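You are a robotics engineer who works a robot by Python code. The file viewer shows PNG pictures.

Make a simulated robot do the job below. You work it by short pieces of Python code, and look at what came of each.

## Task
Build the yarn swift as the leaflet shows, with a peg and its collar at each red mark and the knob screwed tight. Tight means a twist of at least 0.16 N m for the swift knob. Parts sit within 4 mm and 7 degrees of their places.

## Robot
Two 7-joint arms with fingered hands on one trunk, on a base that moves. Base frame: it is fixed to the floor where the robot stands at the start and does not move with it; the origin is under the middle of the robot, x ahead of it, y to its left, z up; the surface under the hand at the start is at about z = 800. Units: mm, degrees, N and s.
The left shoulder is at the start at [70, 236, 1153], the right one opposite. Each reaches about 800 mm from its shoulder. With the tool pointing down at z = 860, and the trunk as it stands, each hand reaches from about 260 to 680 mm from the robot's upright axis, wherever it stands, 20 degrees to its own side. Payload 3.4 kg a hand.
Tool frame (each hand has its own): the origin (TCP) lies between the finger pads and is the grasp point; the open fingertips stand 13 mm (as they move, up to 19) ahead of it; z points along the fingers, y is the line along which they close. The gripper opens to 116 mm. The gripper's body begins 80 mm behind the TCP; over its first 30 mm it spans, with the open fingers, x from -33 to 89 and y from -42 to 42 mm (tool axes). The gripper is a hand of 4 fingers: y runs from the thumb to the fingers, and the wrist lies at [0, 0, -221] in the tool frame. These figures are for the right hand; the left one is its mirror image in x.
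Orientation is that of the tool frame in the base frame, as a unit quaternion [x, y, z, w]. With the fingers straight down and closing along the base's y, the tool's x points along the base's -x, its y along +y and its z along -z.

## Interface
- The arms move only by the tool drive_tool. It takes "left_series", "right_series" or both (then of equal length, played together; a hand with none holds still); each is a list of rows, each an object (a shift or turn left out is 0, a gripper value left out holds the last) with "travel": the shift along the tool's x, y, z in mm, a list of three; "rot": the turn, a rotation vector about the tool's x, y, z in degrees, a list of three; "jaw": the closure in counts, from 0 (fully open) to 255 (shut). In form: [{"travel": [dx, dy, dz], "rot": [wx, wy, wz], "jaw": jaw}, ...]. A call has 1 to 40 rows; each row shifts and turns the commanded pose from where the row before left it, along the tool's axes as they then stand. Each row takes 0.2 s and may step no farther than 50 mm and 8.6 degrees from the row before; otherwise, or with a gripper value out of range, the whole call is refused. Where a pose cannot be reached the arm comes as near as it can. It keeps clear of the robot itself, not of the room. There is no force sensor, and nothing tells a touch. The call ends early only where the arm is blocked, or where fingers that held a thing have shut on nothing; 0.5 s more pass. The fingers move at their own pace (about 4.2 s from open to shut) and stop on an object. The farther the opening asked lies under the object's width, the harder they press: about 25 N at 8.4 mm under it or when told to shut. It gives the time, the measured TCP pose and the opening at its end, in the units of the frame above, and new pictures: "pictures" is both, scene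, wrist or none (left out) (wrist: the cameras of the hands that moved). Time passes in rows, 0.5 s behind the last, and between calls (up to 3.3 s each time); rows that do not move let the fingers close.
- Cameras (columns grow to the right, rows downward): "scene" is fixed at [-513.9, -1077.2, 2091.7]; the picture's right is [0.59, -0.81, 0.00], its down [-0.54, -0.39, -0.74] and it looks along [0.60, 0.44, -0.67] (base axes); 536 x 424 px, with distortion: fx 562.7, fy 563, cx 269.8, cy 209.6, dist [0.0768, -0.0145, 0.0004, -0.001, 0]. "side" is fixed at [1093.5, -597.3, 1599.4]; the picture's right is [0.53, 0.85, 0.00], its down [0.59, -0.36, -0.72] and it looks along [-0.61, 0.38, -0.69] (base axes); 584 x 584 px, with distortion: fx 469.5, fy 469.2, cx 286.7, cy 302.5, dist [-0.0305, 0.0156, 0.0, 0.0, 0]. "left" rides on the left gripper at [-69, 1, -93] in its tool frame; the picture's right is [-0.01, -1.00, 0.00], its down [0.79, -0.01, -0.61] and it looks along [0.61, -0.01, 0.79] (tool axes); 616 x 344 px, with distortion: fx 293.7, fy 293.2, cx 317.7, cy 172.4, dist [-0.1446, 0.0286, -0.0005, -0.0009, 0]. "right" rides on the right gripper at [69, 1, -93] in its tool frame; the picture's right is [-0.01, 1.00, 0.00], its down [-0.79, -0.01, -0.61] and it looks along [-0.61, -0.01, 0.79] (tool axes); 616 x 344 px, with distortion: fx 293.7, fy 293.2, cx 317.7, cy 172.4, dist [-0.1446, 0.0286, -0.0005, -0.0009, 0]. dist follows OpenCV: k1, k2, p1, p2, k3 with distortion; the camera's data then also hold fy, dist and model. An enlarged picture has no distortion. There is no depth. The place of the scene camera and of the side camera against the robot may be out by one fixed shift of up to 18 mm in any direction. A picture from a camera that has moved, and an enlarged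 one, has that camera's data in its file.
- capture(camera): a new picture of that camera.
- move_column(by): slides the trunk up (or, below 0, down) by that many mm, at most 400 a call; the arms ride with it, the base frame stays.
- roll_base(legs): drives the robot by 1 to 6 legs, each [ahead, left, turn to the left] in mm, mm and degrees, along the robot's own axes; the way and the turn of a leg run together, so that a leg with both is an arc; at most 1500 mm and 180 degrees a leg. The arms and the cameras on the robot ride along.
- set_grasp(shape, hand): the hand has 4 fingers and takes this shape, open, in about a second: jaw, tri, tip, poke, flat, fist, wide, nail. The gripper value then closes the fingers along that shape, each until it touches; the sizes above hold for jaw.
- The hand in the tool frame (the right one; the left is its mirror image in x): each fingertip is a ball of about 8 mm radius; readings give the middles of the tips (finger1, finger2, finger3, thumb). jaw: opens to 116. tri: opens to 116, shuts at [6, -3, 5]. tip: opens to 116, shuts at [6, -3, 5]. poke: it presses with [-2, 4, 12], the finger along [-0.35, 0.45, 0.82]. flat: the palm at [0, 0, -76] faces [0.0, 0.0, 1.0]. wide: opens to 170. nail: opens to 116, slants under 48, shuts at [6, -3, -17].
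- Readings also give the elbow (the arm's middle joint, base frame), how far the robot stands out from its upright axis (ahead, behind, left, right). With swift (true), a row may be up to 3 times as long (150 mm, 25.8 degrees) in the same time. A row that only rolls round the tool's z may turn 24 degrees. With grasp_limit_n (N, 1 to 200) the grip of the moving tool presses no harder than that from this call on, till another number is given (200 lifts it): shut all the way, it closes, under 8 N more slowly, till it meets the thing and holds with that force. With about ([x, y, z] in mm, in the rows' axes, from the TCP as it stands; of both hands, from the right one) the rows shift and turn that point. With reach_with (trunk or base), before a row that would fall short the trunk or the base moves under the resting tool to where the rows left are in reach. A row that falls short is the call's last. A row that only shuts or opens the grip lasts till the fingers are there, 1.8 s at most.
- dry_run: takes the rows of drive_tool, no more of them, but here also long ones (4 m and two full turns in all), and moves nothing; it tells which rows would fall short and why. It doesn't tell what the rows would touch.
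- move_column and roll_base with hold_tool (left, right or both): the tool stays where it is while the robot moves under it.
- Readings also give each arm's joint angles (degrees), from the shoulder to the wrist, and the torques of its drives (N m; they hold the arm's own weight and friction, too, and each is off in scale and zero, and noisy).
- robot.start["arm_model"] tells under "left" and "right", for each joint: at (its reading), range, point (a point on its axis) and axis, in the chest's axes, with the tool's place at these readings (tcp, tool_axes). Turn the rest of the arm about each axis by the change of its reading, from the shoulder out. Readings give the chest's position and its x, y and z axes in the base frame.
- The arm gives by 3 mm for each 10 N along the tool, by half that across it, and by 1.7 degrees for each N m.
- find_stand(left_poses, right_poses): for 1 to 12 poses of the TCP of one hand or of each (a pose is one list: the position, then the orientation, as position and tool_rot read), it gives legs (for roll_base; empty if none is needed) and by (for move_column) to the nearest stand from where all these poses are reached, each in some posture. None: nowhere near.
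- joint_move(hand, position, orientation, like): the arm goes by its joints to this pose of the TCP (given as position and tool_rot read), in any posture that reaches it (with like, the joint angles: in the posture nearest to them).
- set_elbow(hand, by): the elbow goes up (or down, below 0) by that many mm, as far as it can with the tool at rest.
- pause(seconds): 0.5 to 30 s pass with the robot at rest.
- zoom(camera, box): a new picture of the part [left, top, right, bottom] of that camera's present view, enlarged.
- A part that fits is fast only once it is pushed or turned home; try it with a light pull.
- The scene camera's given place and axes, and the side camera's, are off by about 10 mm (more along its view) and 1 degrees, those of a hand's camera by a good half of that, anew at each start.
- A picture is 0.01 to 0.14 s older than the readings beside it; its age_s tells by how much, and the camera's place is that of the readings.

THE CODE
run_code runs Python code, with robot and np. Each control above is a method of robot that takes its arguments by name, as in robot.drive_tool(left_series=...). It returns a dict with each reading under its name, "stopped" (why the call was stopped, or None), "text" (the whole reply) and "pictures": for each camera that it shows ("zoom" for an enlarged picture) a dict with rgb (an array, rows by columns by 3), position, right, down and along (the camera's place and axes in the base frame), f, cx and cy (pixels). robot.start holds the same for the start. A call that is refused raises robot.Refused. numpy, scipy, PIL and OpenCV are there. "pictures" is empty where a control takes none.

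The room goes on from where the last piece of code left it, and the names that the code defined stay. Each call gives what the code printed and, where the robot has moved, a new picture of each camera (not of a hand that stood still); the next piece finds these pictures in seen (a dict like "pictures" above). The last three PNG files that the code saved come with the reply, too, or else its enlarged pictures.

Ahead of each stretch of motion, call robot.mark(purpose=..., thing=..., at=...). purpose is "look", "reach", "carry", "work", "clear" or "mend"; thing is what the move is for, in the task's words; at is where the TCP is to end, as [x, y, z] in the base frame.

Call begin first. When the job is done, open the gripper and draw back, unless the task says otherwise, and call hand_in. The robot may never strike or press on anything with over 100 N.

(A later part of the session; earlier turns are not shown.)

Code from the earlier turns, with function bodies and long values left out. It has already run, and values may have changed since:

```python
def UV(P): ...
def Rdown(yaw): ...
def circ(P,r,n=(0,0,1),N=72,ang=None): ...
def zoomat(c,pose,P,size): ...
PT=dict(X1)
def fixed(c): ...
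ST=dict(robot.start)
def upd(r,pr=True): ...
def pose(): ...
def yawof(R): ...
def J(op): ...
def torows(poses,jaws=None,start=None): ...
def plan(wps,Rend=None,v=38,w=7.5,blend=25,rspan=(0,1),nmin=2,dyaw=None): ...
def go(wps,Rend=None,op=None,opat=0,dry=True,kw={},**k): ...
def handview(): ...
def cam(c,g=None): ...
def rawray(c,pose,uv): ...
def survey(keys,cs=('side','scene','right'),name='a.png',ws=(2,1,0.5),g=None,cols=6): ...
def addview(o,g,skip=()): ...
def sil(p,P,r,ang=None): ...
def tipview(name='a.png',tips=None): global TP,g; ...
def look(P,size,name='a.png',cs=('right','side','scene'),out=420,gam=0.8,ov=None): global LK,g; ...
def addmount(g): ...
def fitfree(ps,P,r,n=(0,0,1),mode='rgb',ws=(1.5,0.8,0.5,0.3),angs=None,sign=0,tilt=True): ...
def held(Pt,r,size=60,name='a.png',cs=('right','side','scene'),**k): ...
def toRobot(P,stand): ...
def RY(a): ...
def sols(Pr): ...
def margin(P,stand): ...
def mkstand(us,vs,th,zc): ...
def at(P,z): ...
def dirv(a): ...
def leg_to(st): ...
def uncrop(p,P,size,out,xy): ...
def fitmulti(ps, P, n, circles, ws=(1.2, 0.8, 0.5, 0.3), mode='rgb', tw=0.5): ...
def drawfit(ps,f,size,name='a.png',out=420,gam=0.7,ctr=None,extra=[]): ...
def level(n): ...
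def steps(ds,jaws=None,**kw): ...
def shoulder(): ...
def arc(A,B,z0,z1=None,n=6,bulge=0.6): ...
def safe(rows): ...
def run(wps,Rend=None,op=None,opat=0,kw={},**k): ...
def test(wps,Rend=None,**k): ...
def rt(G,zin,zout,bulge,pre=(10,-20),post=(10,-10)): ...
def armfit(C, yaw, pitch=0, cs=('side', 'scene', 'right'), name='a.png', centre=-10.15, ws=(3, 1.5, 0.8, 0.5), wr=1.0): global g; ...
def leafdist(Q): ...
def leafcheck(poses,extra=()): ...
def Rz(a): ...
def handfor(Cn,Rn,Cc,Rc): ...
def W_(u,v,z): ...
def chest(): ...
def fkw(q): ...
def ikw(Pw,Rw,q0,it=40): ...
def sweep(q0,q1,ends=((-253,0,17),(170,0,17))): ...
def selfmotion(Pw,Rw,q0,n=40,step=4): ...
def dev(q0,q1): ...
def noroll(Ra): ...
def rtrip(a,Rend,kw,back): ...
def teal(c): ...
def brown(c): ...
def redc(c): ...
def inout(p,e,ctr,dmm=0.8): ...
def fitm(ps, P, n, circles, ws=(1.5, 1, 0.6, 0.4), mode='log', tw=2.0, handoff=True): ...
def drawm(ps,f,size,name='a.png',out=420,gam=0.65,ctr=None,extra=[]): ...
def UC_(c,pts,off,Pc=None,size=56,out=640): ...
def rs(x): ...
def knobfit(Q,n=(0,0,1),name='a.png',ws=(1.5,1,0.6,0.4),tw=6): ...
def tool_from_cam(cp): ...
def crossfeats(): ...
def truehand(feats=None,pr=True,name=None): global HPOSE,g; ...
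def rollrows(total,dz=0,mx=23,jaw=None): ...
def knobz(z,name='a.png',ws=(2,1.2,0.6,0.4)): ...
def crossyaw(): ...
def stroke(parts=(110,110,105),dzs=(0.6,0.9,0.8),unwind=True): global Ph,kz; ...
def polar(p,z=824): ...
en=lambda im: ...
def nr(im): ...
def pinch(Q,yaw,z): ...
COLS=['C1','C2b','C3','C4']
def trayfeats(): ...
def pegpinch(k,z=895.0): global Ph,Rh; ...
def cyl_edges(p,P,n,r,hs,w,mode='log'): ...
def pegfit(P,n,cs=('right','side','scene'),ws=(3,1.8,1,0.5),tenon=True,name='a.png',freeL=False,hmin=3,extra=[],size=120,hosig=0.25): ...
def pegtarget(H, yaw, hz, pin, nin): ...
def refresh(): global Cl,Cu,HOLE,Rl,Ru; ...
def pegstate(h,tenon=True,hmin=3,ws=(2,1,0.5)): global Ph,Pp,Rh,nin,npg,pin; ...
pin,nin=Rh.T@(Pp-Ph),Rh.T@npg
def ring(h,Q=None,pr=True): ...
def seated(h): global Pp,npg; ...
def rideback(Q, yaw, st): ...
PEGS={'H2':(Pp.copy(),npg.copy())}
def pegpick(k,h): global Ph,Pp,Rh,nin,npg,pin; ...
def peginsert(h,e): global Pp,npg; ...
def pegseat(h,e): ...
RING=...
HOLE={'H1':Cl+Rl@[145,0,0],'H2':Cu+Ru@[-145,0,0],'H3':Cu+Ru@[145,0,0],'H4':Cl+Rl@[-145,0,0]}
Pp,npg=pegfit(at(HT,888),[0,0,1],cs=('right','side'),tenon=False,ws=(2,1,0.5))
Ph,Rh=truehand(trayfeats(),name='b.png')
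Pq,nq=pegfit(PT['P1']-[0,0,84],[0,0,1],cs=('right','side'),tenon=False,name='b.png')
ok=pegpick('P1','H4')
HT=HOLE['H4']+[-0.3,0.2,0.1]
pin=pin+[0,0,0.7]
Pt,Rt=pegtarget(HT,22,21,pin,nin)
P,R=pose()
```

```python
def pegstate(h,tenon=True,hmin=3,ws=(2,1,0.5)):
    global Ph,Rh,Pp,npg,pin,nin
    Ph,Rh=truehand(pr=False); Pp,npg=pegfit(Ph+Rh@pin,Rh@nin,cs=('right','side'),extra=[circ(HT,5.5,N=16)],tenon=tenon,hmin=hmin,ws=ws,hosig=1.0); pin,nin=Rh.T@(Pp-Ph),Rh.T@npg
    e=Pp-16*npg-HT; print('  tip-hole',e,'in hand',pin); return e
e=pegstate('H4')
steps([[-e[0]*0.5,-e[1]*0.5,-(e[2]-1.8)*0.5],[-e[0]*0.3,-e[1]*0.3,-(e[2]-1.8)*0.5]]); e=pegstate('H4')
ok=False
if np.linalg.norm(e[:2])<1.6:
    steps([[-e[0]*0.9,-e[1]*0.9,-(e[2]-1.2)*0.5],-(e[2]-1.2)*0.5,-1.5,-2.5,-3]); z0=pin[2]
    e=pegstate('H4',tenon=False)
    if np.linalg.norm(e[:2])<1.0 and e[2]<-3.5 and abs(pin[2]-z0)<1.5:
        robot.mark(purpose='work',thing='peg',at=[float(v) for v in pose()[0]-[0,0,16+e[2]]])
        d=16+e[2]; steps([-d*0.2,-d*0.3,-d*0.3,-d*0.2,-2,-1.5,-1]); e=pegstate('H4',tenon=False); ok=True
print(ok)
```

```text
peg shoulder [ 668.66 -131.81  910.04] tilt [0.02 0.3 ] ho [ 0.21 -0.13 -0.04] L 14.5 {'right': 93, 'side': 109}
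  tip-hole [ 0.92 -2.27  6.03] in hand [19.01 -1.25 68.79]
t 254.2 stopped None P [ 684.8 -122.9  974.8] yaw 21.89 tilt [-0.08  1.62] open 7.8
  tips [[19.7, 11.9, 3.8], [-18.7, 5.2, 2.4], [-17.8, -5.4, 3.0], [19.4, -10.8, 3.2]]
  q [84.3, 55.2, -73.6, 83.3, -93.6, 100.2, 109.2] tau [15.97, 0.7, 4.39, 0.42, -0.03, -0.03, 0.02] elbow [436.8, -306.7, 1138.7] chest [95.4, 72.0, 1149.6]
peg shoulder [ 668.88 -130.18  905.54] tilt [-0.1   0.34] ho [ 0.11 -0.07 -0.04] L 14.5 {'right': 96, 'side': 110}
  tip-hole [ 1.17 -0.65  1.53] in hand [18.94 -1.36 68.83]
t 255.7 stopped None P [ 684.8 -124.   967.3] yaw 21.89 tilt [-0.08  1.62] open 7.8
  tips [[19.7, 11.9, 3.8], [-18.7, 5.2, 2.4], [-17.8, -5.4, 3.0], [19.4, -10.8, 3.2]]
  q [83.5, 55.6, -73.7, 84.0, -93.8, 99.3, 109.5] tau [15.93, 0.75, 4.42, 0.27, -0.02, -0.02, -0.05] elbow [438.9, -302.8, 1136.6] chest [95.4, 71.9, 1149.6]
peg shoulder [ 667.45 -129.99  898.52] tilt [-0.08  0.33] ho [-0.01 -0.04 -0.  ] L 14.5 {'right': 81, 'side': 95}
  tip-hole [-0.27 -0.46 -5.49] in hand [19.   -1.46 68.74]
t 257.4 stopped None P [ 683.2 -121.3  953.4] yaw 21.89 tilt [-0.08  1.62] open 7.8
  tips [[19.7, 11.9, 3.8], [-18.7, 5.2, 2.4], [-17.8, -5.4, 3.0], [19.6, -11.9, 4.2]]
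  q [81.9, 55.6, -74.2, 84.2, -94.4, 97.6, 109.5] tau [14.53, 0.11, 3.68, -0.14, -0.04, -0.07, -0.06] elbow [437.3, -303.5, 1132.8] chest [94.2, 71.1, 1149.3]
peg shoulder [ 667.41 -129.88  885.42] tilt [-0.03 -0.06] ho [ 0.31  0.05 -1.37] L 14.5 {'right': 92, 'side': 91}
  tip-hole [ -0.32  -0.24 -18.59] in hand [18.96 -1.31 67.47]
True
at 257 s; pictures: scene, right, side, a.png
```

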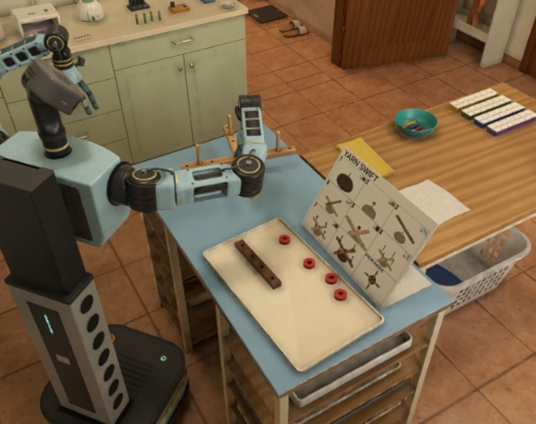

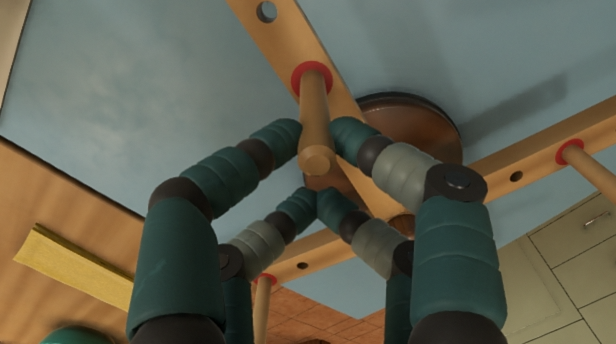

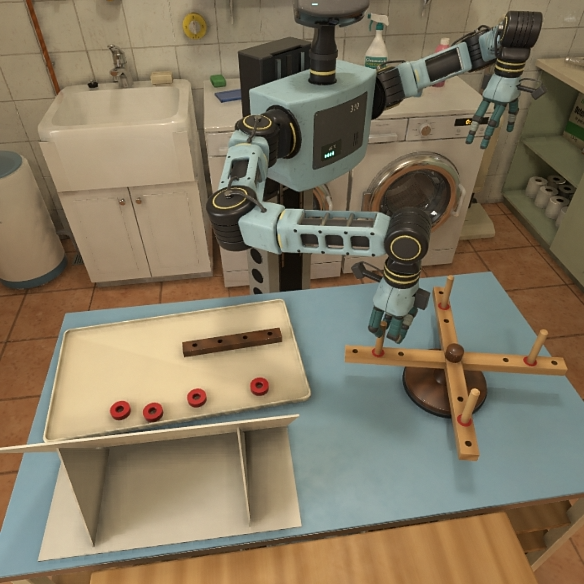

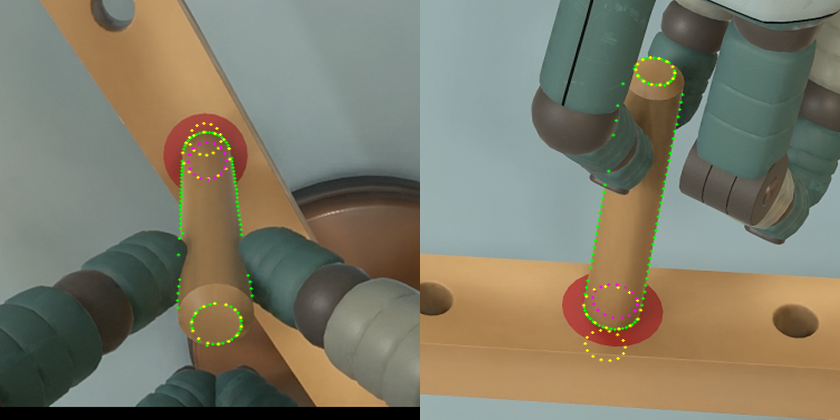

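```python
for k in COLS: print(k,PT[k],UV(PT[k]))
P,R=pose(); yw=-5
Q=at(PT['C1'],850)
wps=[at(P,1012),at(P*0.6+Q*0.4,1000),at(Q,900),Q]
ps_=plan(wps,Rdown(yw),blend=20); cl=leafcheck(ps_)
okk=test(wps,Rdown(yw),blend=20)
if okk and cl>25:
    robot.mark(purpose='clear',thing='peg',at=[float(v) for v in at(P,1006)])
    steps([2,2.5,0],[None,None,J(24)]); PEGS['H4']=(HT+[0,0,0.3],np.array([0,0,1.]))
    P,R=pose(); wps[0]=at(P,1012)
    robot.mark(purpose='reach',thing='collar',at=[float(v) for v in at(Q,819)])
    run(wps,Rdown(yw),blend=20,op=38,opat=3)
    Ph,Rh=truehand(trayfeats(),name='b.png')
    for h in HOLE: PEGS[h]=pegfit(HOLE[h],[0,0,1],cs=('side','scene'),tenon=False,name='a.png' if h=='H4' else None)
```

```text
C1 [ 566.05 -346.54  817.18] [-86.34 658.07 817.18]
C2b [ 524.03 -467.67  817.18] [-214.09  668.94  817.18]
C3 [ 510.28 -555.01  817.18] [-299.48  691.91  817.18]
C4 [ 471.9  -608.96  817.17] [-364.37  678.78  817.17]
leaflet clearance 64
13 every row is in reach
t 259.0 stopped None P [ 683.8 -123.4  956.5] yaw 21.89 tilt [-0.08  1.62] open 23.5
  tips [[19.4, 19.8, 4.4], [-18.7, 20.0, 4.0], [-19.0, -20.6, 5.1], [19.1, -20.4, 4.8]]
  q [82.3, 55.7, -74.0, 84.2, -94.2, 98.0, 109.4] tau [16.49, 0.49, 4.4, 0.05, -0.03, 0.06, -0.05] elbow [435.5, -304.7, 1133.5] chest [95.5, 71.9, 1150.0]
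12 rows ok
t 262.1 stopped None P [ 565.8 -344.1  849.2] yaw -5.04 tilt [0. 0.] open 37.4
  tips [[18.5, 27.1, 5.4], [-18.0, 27.9, 4.1], [-19.3, -27.4, 4.6], [19.4, -27.3, 5.6]]
  q [65.6, 97.0, -81.6, 101.5, -90.3, 73.9, 113.5] tau [6.35, 2.89, 4.66, -0.69, 0.02, 0.13, -0.07] elbow [277.4, -408.3, 1157.9] chest [93.9, 69.5, 1148.6]
true hand [ 565.34 -345.    849.51] -reading [-0.46 -0.9   0.31] tilt [0.   0.01] n 2 cost 0.7
peg shoulder [846.44  99.53 888.37] tilt [-0.03 -0.1 ] ho [0. 0. 0.] L 14.5 {'side': 107, 'scene': 99}
peg shoulder [ 871.2  -103.67  888.3 ] tilt [-0.04 -0.01] ho [0. 0. 0.] L 14.5 {'side': 96, 'scene': 98}
peg shoulder [642.38  74.23 888.34] tilt [-0.01 -0.15] ho [0. 0. 0.] L 14.5 {'side': 105, 'scene': 88}
peg shoulder [ 667.44 -129.14  888.32] tilt [-0.01 -0.1 ] ho [0. 0. 0.] L 14.5 {'side': 105, 'scene': 93}
at 262 s; pictures: scene, right, side, b.png, a.png
```

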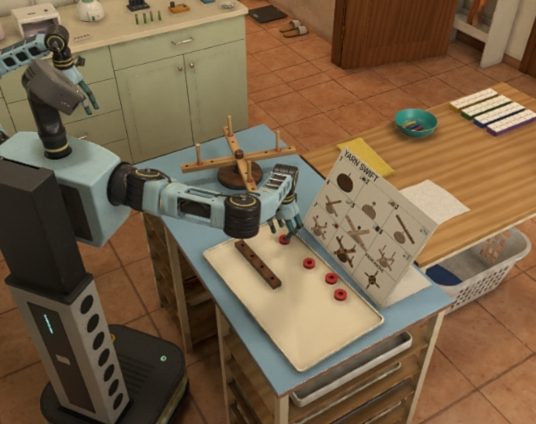

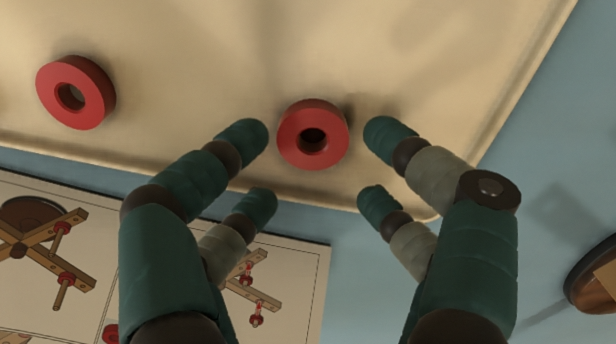

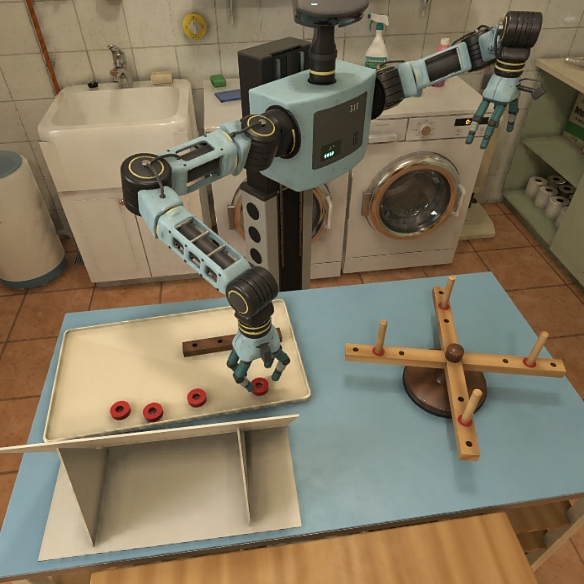

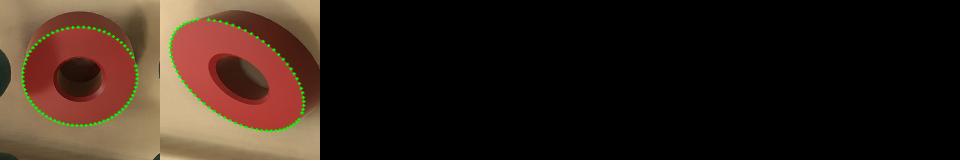

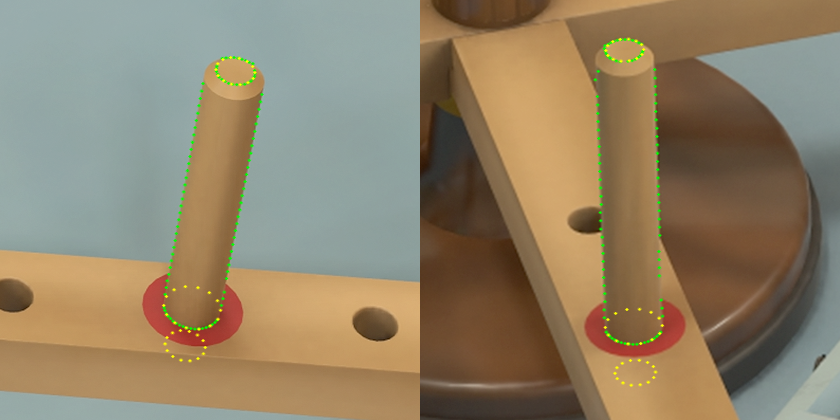

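```python
def coldown(k,z=819.2):
    global Ph,Rh
    Ph,Rh=truehand(trayfeats()); d=at(PT[k],z)-Ph; P,R=pose()
    go([P+[d[0],d[1],d[2]*0.5],P+d],Rdown(yawof(R)),dry=False,v=10,blend=8)
    Ph,Rh=truehand(trayfeats()); e=Rh.T@(PT[k]-Ph); print('collar top in tool',e); return e
ec=coldown('C1')
look(PT['C1'],90);
```

```text
true hand [ 565.34 -345.    849.51] -reading [-0.46 -0.9   0.31] tilt [0.   0.01] n 2 cost 0.7
t 263.6 stopped None P [ 566.8 -346.2  818.7] yaw -5.04 tilt [-0.11  0.01] open 37.6
  tips [[18.5, 27.1, 5.4], [-18.0, 27.9, 4.1], [-19.3, -27.4, 4.6], [19.4, -27.3, 5.6]]
  q [62.9, 94.8, -83.8, 99.0, -91.0, 69.1, 113.1] tau [5.61, 3.75, 4.01, -0.29, -0.04, 0.06, 0.06] elbow [288.9, -408.8, 1151.5] chest [94.0, 69.5, 1148.6]
true hand [ 566.39 -347.19  819.11] -reading [-0.41 -0.99  0.41] tilt [-0.08  0.03] n 2 cost 0.5
collar top in tool [0.39 0.62 1.93]
at 264 s; pictures: scene, right, side, a.png
```

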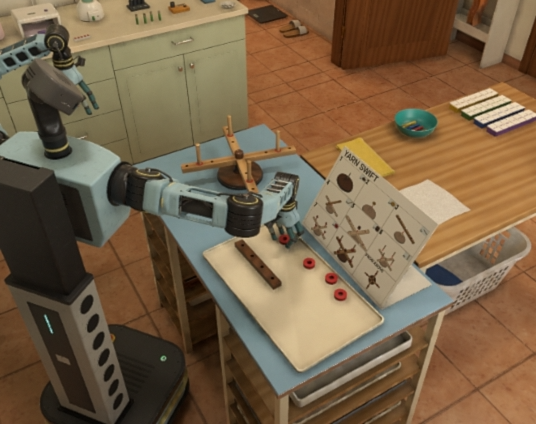

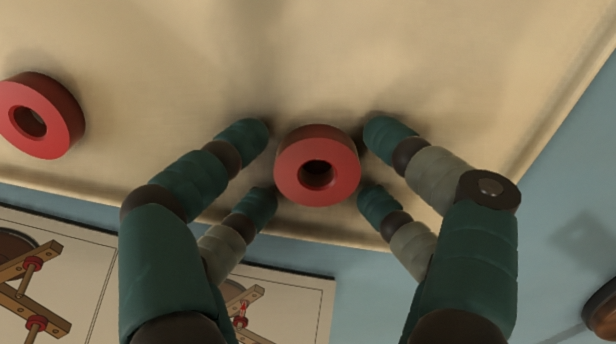

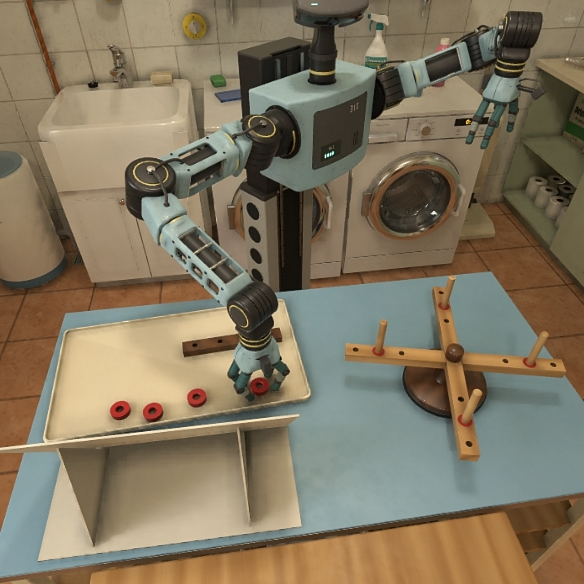

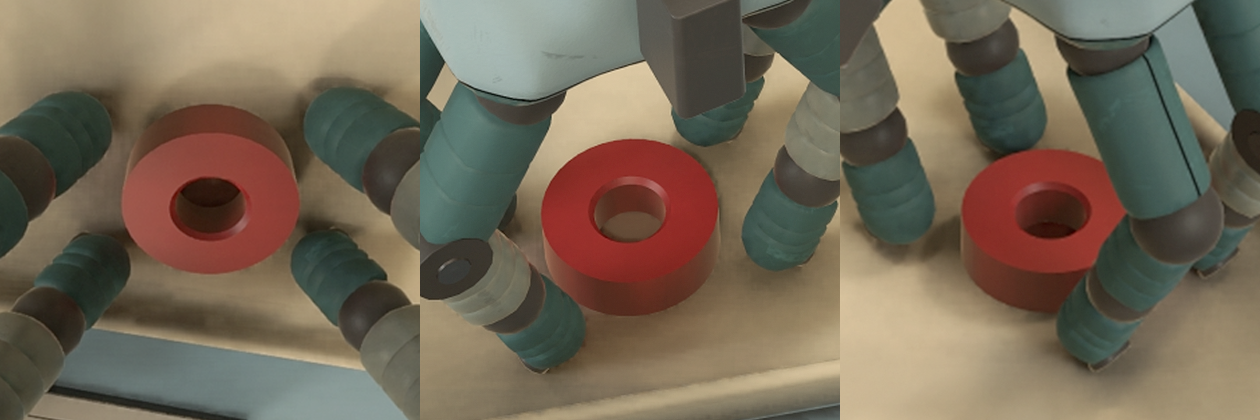

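```python
upd(robot.drive_tool(right_series=[{'jaw':255,'travel':[0.3,0.4,0.6]},{'jaw':255}],grasp_limit_n=7))
CIRC=[(0,18.95,None),(0,8.8,None),(-12,18.95,np.arange(-60,61,5.))]
def colfit(P0,n0=(0,0,1),cs=('right','side','scene'),ws=(2,1.2,0.6,0.3),extra=[],name='a.png',size=90):
    ps=[zoomat(c,HPOSE if c=='right' else fixed(c),P0,size) for c in cs]
    f=fitmulti(ps,P0,n0,CIRC,ws=ws)
    if name: drawfit(ps,f,size*0.9,name=name,extra=extra)
    print('collar top',f['P'],'tilt',np.degrees(f['n'][:2]),f['k'],f['N']); return f['P'],f['n']
Ph,Rh=truehand([(PT[k],18.95,'rgb',0) for k in COLS if k!='C1'])
Pc,nc=colfit(PT['C1']); cin,cn=Rh.T@(Pc-Ph),Rh.T@nc; print(cin,cn)
```

```text
t 265.2 stopped None P [ 567.1 -345.9  818.3] yaw -5.04 tilt [-0.01 -0.11] open 17.6
  tips [[18.6, 14.9, 4.6], [-18.5, 15.6, 4.2], [-19.1, -15.8, 5.2], [19.0, -14.8, 3.8]]
  q [62.8, 94.7, -83.8, 99.0, -91.2, 69.0, 113.3] tau [6.0, 3.18, 3.99, -0.24, 0.2, 0.01, -0.08] elbow [288.9, -408.8, 1151.5] chest [93.9, 69.5, 1148.6]
true hand [ 566.68 -347.04  818.45] -reading [-0.42 -1.14  0.15] tilt [-0.03 -0.08] n 1 cost 0.1
collar top [ 566.62 -346.64  817.34] tilt [0.59 0.14] 321 365
[0.09 0.4  1.11] [-0.01  0.   -1.  ]
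at 265 s; pictures: scene, right, side, a.png
```

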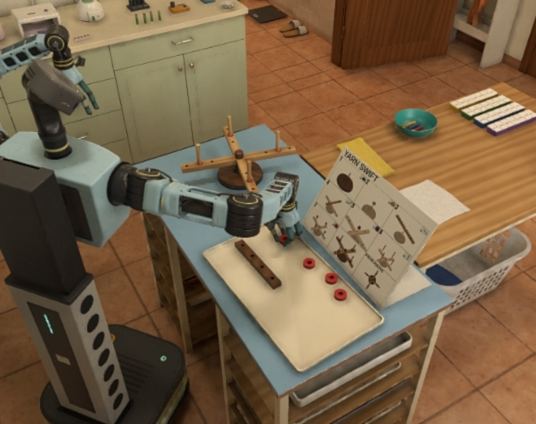

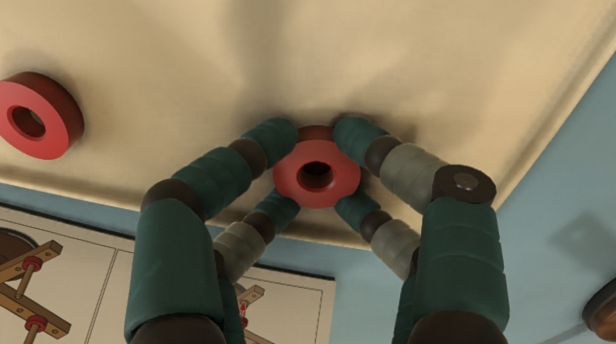

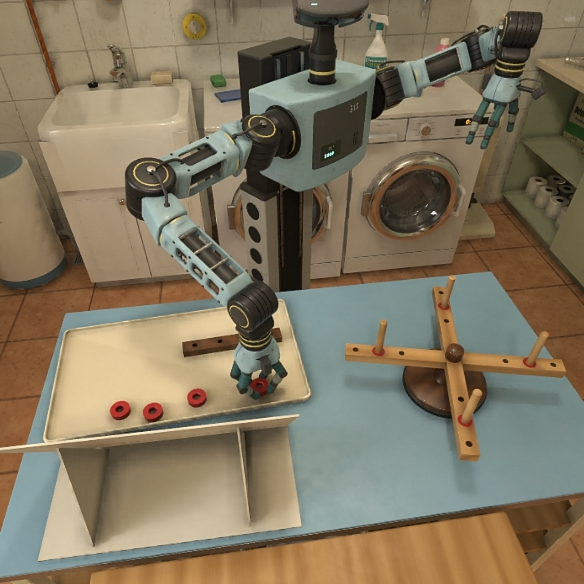

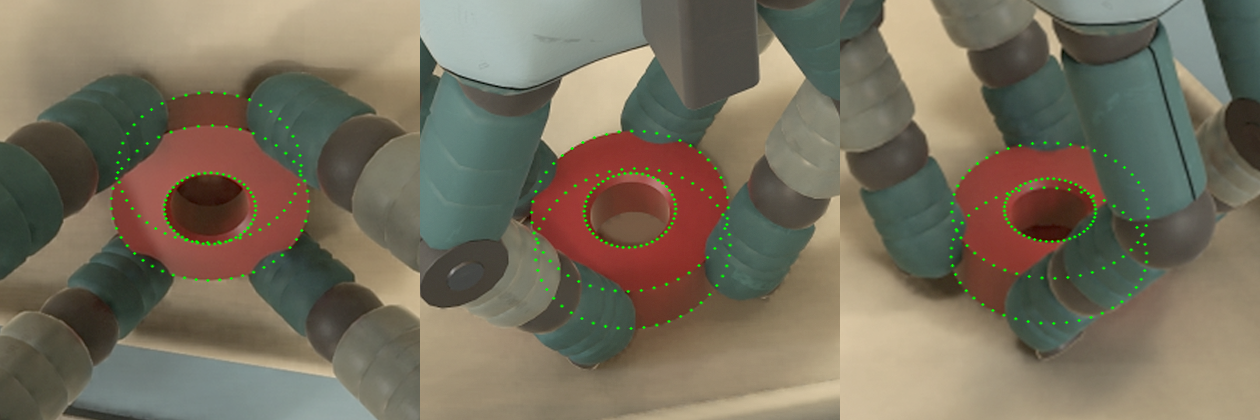

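```python
HT=PEGS['H4'][0].copy()
robot.mark(purpose='carry',thing='collar',at=[float(v) for v in at(HT,902)])
steps([2,5,8,9,6]); COLS.remove('C1')
Ph,Rh=truehand(trayfeats())
Pc,nc=colfit(Ph+Rh@cin); cin,cn=Rh.T@(Pc-Ph),Rh.T@nc; print(cin,cn)
```

```text
t 266.8 stopped None P [ 567.  -346.8  848.6] yaw -5.04 tilt [-0.11  0.01] open 17.6
  tips [[19.4, 13.2, 2.8], [-18.5, 15.6, 4.2], [-19.8, -15.3, 3.5], [19.0, -14.8, 3.8]]
  q [64.5, 96.9, -80.6, 101.1, -90.1, 73.7, 113.1] tau [6.71, 3.06, 4.64, -0.64, -0.03, 0.1, 0.02] elbow [276.3, -410.7, 1157.9] chest [94.0, 69.4, 1148.6]
true hand [ 565.91 -346.98  849.07] -reading [-1.09 -0.18  0.47] tilt [-0.09  0.05] n 1 cost 0.2
collar top [ 565.64 -346.26  848.08] tilt [0.64 0.15] 297 353
[0.34 0.69 0.99] [-0.01  0.   -1.  ]
at 267 s; pictures: scene, right, side, a.png
```

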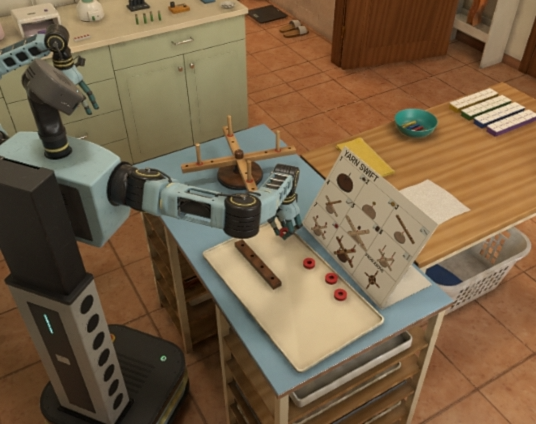

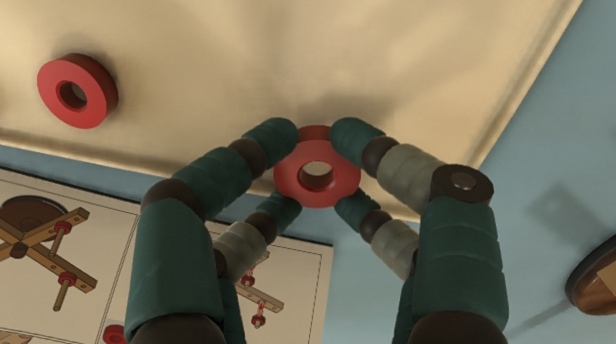

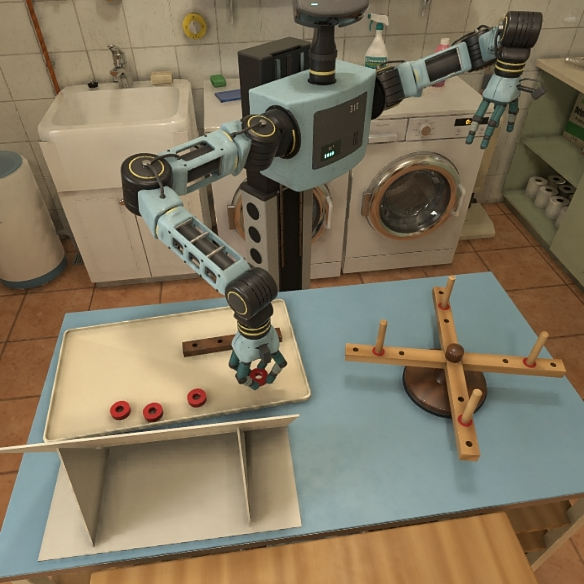

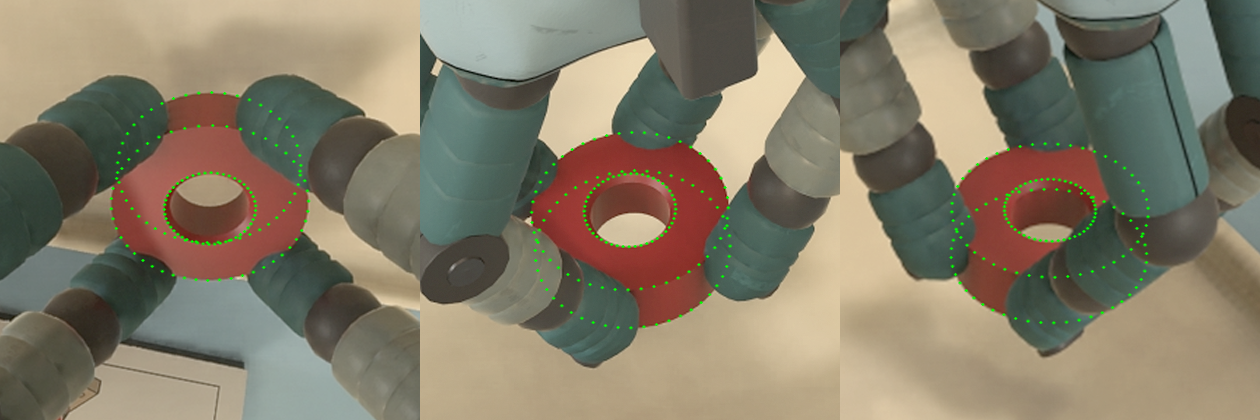

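```python
def coltarget(h,yaw,gap):
    # hand pose that holds the collar level with its underside gap above the peg top
    Rt=Rdown(yaw);Rt=level(Rt@cn)@Rt; T=PEGS[h][0]+84*PEGS[h][1]
    return T+[0,0,gap+12]-Rt@cin,Rt
def colstate(h,cs=('right','side'),ws=(2,1.2,0.6,0.3)):
    global Ph,Rh,Pc,nc,cin,cn
    T=PEGS[h][0]+84*PEGS[h][1]
    Ph,Rh=truehand(); Pc,nc=colfit(Ph+Rh@cin,Rh@cn,cs=cs,ws=ws,extra=[circ(T,4.5,N=12),circ(T-[0,0,2.5],7,N=16)]); cin,cn=Rh.T@(Pc-Ph),Rh.T@nc
    e=Pc-12*nc-T; print('  underside - peg top',e,'in hand',cin,np.degrees(cn[:2])); return e
Pt,Rt=coltarget('H4',12,5); P,R=pose(); print(Pt)
wps=[at(P*0.92+Pt*0.08,920),at(P*0.4+Pt*0.6,1005),at(Pt,1005),Pt]
leafcheck(plan(wps,Rt,blend=25))
run(wps,Rt,blend=25,v=34)
e=colstate('H4')
```

```text
[ 667.89 -129.89  990.31]
leaflet clearance 68
12 rows ok
t 269.8 stopped None P [ 666.9 -128.3  990. ] yaw 11.93 tilt [0.75 0.54] open 17.4
  tips [[19.4, 13.7, 3.4], [-18.5, 15.2, 3.8], [-19.3, -14.2, 3.6], [19.0, -14.8, 3.8]]
  q [83.5, 58.6, -70.8, 89.9, -93.6, 102.6, 122.1] tau [15.2, 0.6, 4.6, 0.21, -0.03, -0.06, -0.07] elbow [426.2, -314.2, 1141.5] chest [94.6, 71.8, 1151.7]
true hand [ 666.45 -130.03  990.86] -reading [-0.45 -1.73  0.86] tilt [0.54 0.56] n 8 cost 10.7
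collar top [ 666.04 -129.22  989.96] tilt [ 0.6 -0.4] 143 199
  underside - peg top [-1.51  0.14  5.65] in hand [0.24 0.87 0.9 ] [-1.14 -0.08]
at 270 s; pictures: scene, right, side, a.png
```

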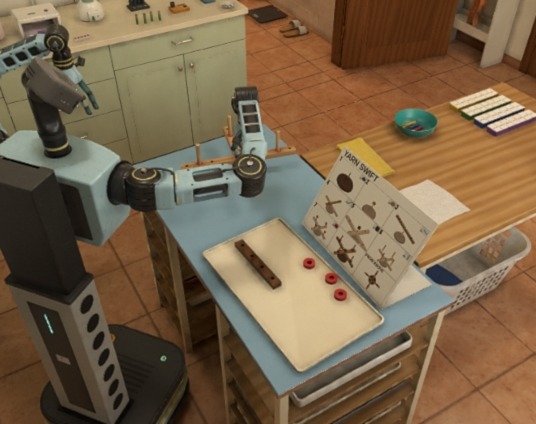

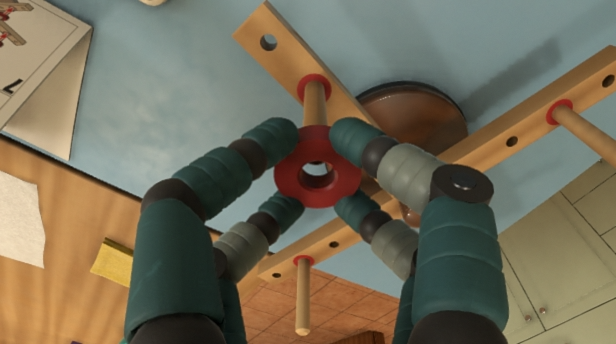

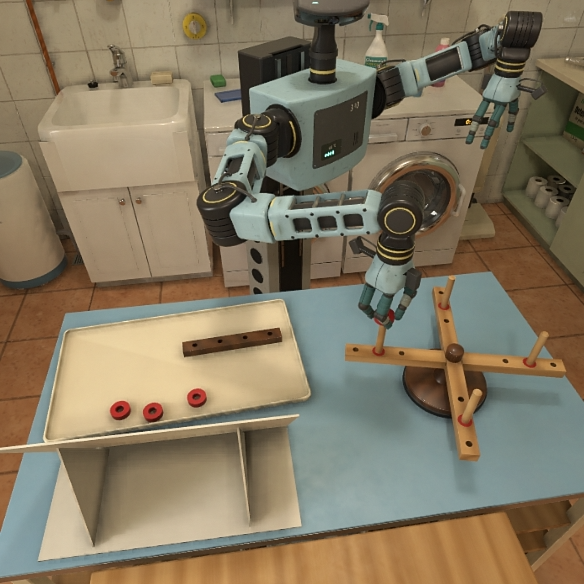

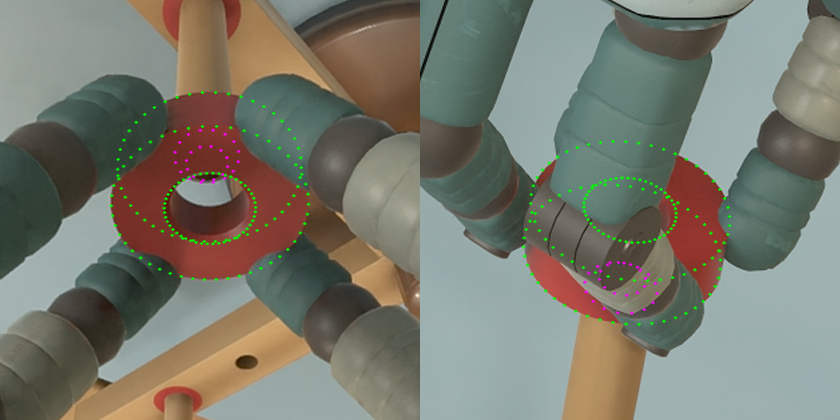

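```python
steps([[-e[0]*0.6,-e[1]*0.6,-2],[-e[0]*0.35,-e[1]*0.35,-(e[2]-2)],-3,-4,-5,-5])
e=colstate('H4')
```

```text
t 271.7 stopped None P [ 670.3 -130.1  967.5] yaw 11.93 tilt [0.75 0.54] open 16.6
  tips [[18.7, 15.0, 3.4], [-18.5, 15.2, 3.8], [-20.2, -14.9, 4.5], [19.0, -14.8, 3.8]]
  q [81.2, 58.8, -71.6, 89.8, -94.8, 99.8, 121.7] tau [15.19, 0.78, 4.56, 0.1, -0.06, 0.01, -0.03] elbow [427.8, -318.4, 1135.7] chest [94.7, 71.8, 1151.7]
true hand [ 669.02 -130.    968.23] -reading [-1.28  0.1   0.73] tilt [0.57 0.59] n 7 cost 7.6
collar top [ 668.93 -129.7   967.03] tilt [ 0.13 -1.47] 152 202
  underside - peg top [  1.48  -0.11 -17.28] in hand [0.03 0.3  1.19] [-0.51 -1.01]
at 272 s; pictures: scene, right, side, a.png
```

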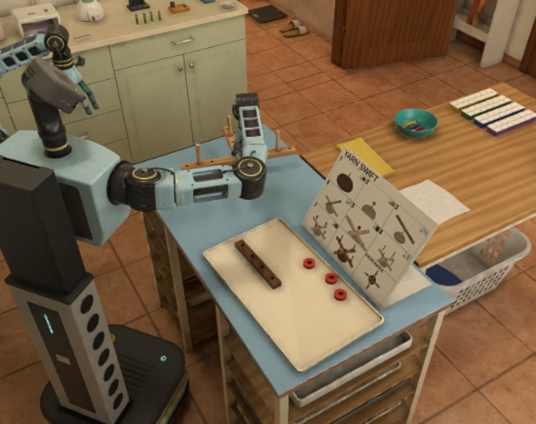

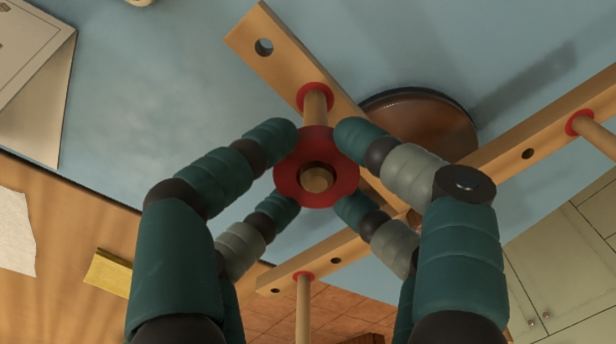

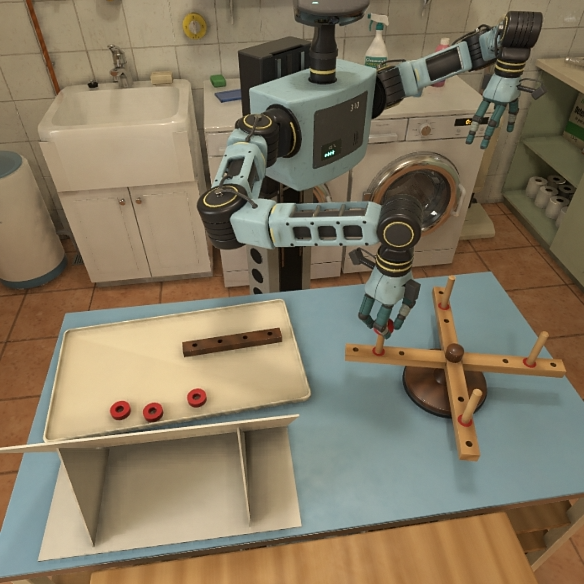

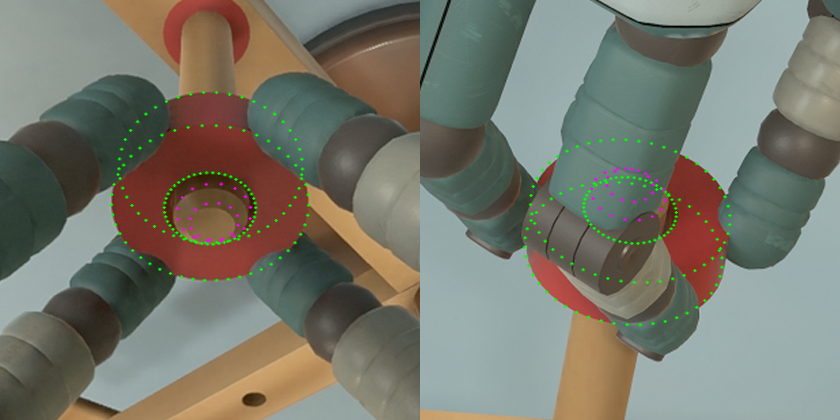

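```python
def colslide(h,e,extra=0.3):
    P,R=pose(); d=84+e[2]+extra
    go([P+[-e[0]*0.8,-e[1]*0.8,-8],P+[-e[0]*0.8,-e[1]*0.8,-d]],dry=False,v=11,blend=4)
    return colstate(h)
e=colslide('H4',e)
```

```text
t 274.2 stopped None P [ 666.8 -129.4  899.2] yaw 11.93 tilt [0.74 0.65] open 16.4
  tips [[18.7, 15.0, 3.4], [-18.5, 15.2, 3.8], [-20.2, -14.9, 4.5], [19.0, -14.8, 3.8]]
  q [74.0, 59.5, -74.0, 90.5, -98.1, 91.1, 121.5] tau [14.93, 1.5, 4.65, 0.31, -0.06, 0.08, -0.02] elbow [424.2, -321.0, 1112.7] chest [94.6, 71.9, 1151.7]
true hand [ 667.84 -130.09  900.6 ] -reading [ 1.04 -0.69  1.4 ] tilt [0.74 0.53] n 2 cost 7.4
collar top [ 667.52 -129.56  899.47] tilt [-0.82 -0.76] 126 182
  underside - peg top [  0.27  -0.12 -84.84] in hand [0.22 0.58 1.13] [ 0.13 -0.21]
at 274 s; pictures: scene, right, side, a.png
```

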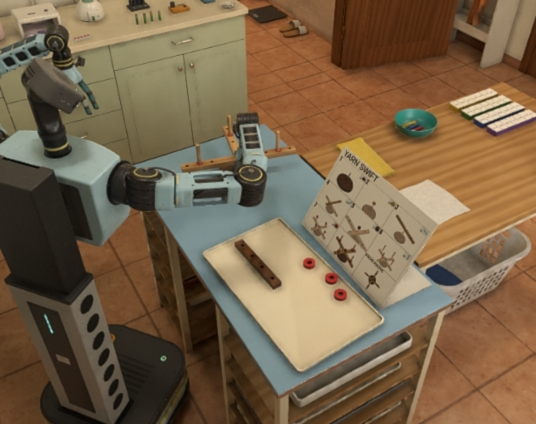

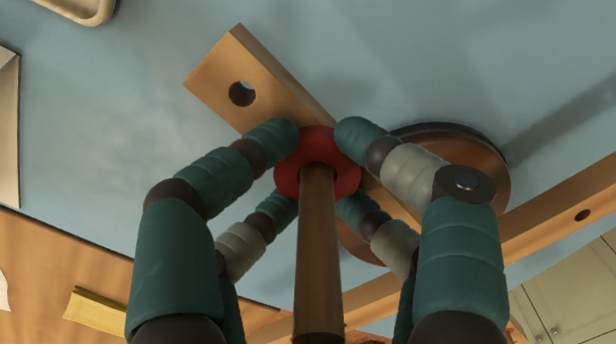

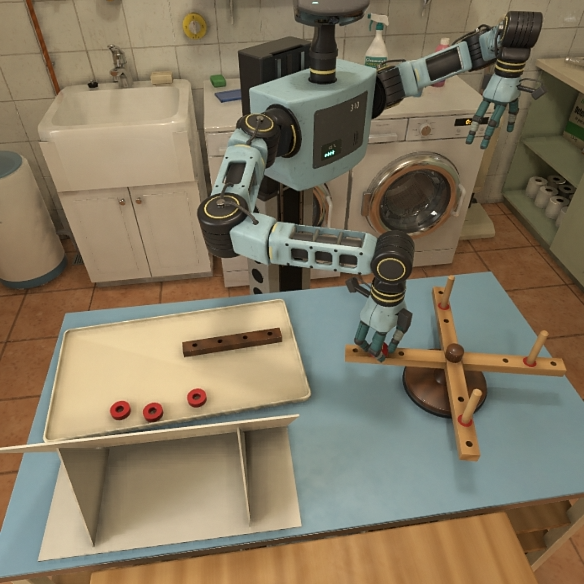

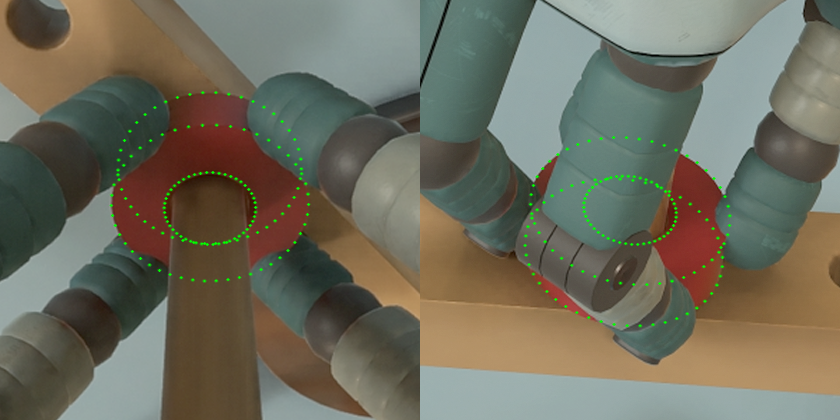

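```python
def colrelease():
    P,R=pose(); robot.mark(purpose='clear',thing='collar',at=[float(v) for v in at(P,1002)])
    steps([0.6,1.0,0.6,0],[J(38),None,None,J(38)])
P,R=pose(); yw=-15
Q=at(PT['C2b'],850)
wps=[at(P,1014),at(P*0.55+Q*0.45+[-15,6,0],1000),at(Q,900),Q]
cl=leafcheck(plan(wps,Rdown(yw),blend=20,rspan=(0.25,1))); okk=test(wps,Rdown(yw),blend=20,rspan=(0.25,1))
if okk and cl>25:
    colrelease(); P,R=pose(); wps[0]=at(P,1014)
    if ST['right_opening']>30 if 'right_opening' in ST else True:
        robot.mark(purpose='reach',thing='collar',at=[float(v) for v in at(Q,819)])
        run(wps,Rdown(yw),blend=20,rspan=(0.25,1))
        Ph,Rh=truehand(trayfeats(),name='b.png')
        colfit(PEGS['H4'][0]+[0,0,12],cs=('side','scene'))
        for h in HOLE: PEGS[h]=pegfit(PEGS[h][0],[0,0,1],cs=('side','scene'),tenon=False,name=None,hmin=20 if h=='H4' else 3)
```

```text
leaflet clearance 60
17 every row is in reach
t 276.0 stopped None P [ 668.  -130.1  901.7] yaw 11.93 tilt [0.74 0.65] open 39.9
  tips [[19.3, 27.3, 4.2], [-18.3, 26.6, 4.8], [-19.0, -27.1, 3.7], [19.1, -27.1, 4.2]]
  q [74.3, 59.6, -73.9, 90.6, -98.0, 91.5, 121.6] tau [16.19, 1.44, 4.61, 0.46, 0.02, 0.14, 0.01] elbow [421.8, -319.3, 1116.4] chest [94.6, 71.8, 1151.7]
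17 rows ok
t 280.0 stopped None P [ 523.6 -468.   853.7] yaw -14.93 tilt [-0.21  0.14] open 39.7
  tips [[19.3, 27.3, 4.2], [-18.3, 26.6, 4.8], [-19.0, -27.1, 3.7], [19.1, -27.1, 4.2]]
  q [72.3, 106.0, -90.5, 88.3, -84.3, 72.7, 100.1] tau [2.79, 2.5, 4.2, -1.18, -0.05, -0.02, 0.03] elbow [235.3, -416.8, 1165.2] chest [93.2, 69.6, 1150.5]
true hand [ 523.67 -469.29  853.81] -reading [ 0.07 -1.29  0.11] tilt [-0.2   0.13] n 3 cost 0.5
collar top [ 666.85 -129.25  900.19] tilt [-0.07 -0.04] 279 292
peg shoulder [846.37  99.49 888.35] tilt [-0.02 -0.08] ho [0. 0. 0.] L 14.5 {'side': 108, 'scene': 91}
peg shoulder [ 871.34 -103.47  888.24] tilt [-0.05 -0.02] ho [0. 0. 0.] L 14.5 {'side': 95, 'scene': 98}
peg shoulder [642.2   73.98 888.37] tilt [-0.01 -0.15] ho [0. 0. 0.] L 14.5 {'side': 105, 'scene': 99}
peg shoulder [ 667.61 -129.42  888.18] tilt [-0.09  0.11] ho [0. 0. 0.] L 14.5 {'side': 72, 'scene': 68}
at 280 s; pictures: scene, right, side, b.png, a.png
```

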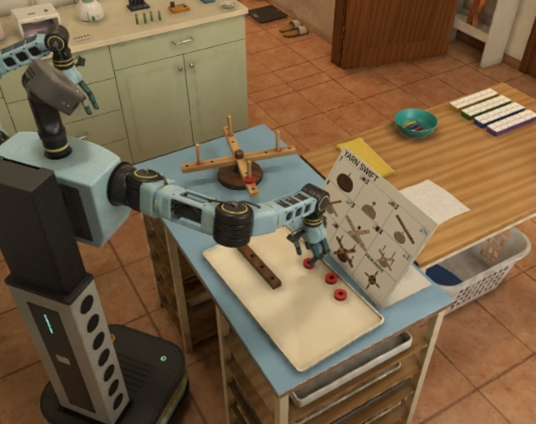

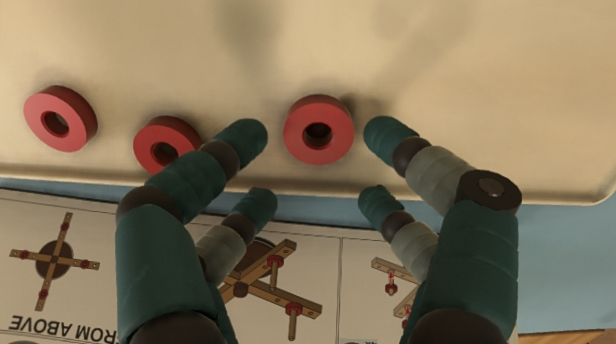

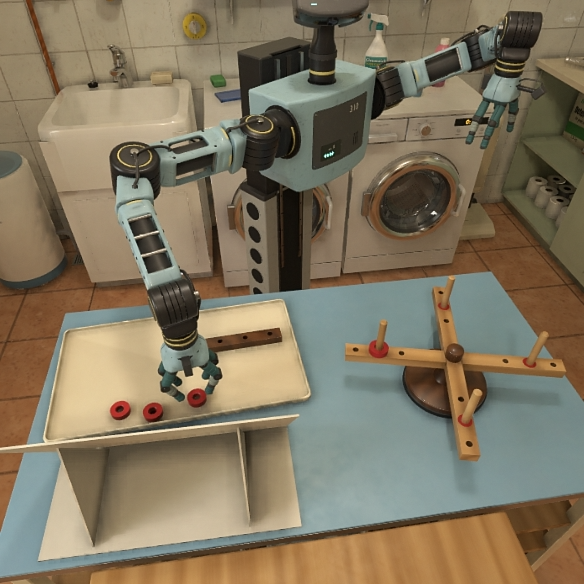

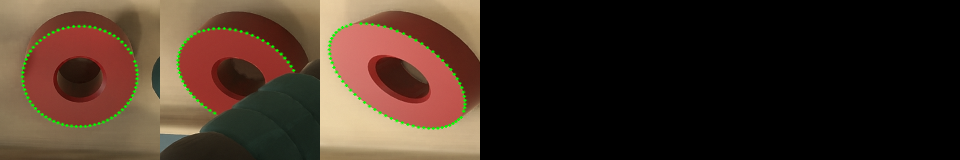

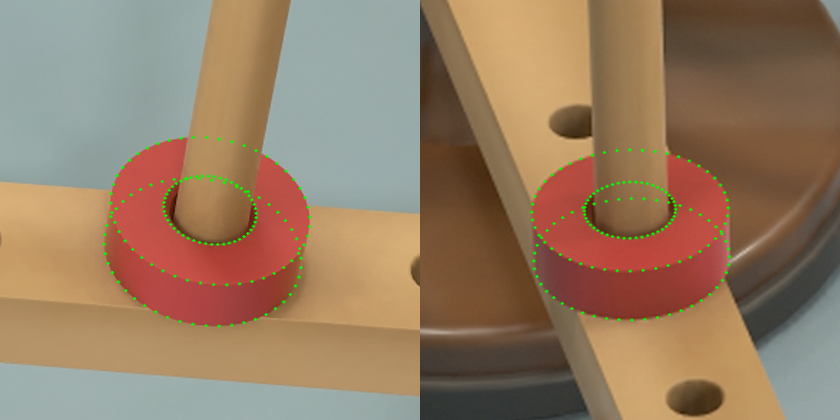

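```python
def colpick(k,h):
    global Ph,Rh,Pc,nc,cin,cn
    ec=coldown(k)
    if np.hypot(ec[0],ec[1])>3 or not(-0.5<ec[2]<4.5): print('off'); return False
    upd(robot.drive_tool(right_series=[{'jaw':255,'travel':[float(ec[0]*0.7),float(ec[1]*0.7),float(ec[2]-1.2)]},{'jaw':255}],grasp_limit_n=7))
    COLS.remove(k)
    Ph,Rh=truehand(trayfeats() or [(PT[k]+[0,0,500],1,'rgb',0)])
    Pc,nc=colfit(PT[k]); cin,cn=Rh.T@(Pc-Ph),Rh.T@nc; print(cin,np.degrees(cn[:2]))
    if np.hypot(*cin[:2])>2.5 or not(-0.5<cin[2]<2.6) or np.hypot(*cn[:2])>0.06: return False
    robot.mark(purpose='carry',thing='collar',at=[float(v) for v in at(PEGS[h][0],902)])
    steps([2,5,8,9,6])
    Ph,Rh=truehand(trayfeats() or [(PT[k]+[0,0,500],1,'rgb',0)])
    Pc,nc=colfit(Ph+Rh@cin); cin,cn=Rh.T@(Pc-Ph),Rh.T@nc; print(cin,np.degrees(cn[:2]))
    return np.hypot(*cin[:2])<2.5 and -0.5<cin[2]<2.8 and np.hypot(*cn[:2])<0.06
ok=colpick('C2b','H3'); print(ok)
```

```text
true hand [ 523.68 -469.29  853.81] -reading [ 0.08 -1.29  0.11] tilt [-0.2   0.13] n 3 cost 0.5
t 281.5 stopped None P [ 523.9 -467.   819. ] yaw -14.82 tilt [ 0.1  -0.13] open 39.9
  tips [[19.3, 27.3, 4.2], [-18.3, 26.6, 4.8], [-19.0, -27.1, 3.7], [19.1, -27.1, 4.2]]
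  q [69.7, 103.6, -94.5, 86.9, -83.7, 66.1, 100.5] tau [2.61, 2.65, 3.49, -1.6, -0.04, 0.02, -0.08] elbow [248.0, -415.9, 1160.9] chest [93.3, 69.8, 1150.5]
true hand [ 523.77 -467.36  818.73] -reading [-0.13 -0.36 -0.27] tilt [ 0.07 -0.14] n 3 cost 1.0
collar top in tool [-0.33 -0.23  1.56]
t 283.6 stopped None P [ 523.8 -466.9  818.6] yaw -14.82 tilt [ 0.08 -0.24] open 18.7
  tips [[19.0, 21.1, 3.7], [-18.3, 14.9, 4.2], [-19.0, -11.1, 3.2], [19.3, -14.4, 3.8]]
  q [69.7, 103.5, -94.5, 86.9, -83.7, 66.0, 100.5] tau [3.69, 2.76, 4.21, -1.51, -0.1, 0.03, -0.03] elbow [248.0, -415.9, 1160.9] chest [93.2, 69.8, 1150.5]
true hand [ 523.61 -467.12  818.14] -reading [-0.19 -0.22 -0.46] tilt [ 0.07 -0.2 ] n 2 cost 1.3
collar top [ 522.82 -467.45  817.26] tilt [-0.59 -1.38] 93 175
[ 0.69 -0.51  0.87] [ 0.1  -1.66]
t 285.1 stopped None P [ 525.  -466.7  846.2] yaw -14.82 tilt [ 0.08 -0.24] open 18.6
  tips [[19.0, 21.1, 3.7], [-18.3, 14.9, 4.2], [-19.6, -12.0, 4.6], [19.3, -14.4, 3.8]]
  q [74.5, 105.7, -93.4, 88.8, -85.5, 71.6, 100.9] tau [4.1, 2.65, 4.7, -1.17, -0.04, 0.16, -0.08] elbow [238.9, -418.9, 1162.9] chest [93.3, 69.7, 1151.0]
true hand [ 523.85 -467.28  846.05] -reading [-1.15 -0.58 -0.15] tilt [ 0.1  -0.22] n 2 cost 2.2
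collar top [ 522.29 -465.4   845.18] tilt [1.33 2.54] 103 194
[1.99 1.42 0.86] [-0.78  2.61]
True
at 285 s; pictures: scene, right, side, a.png
```

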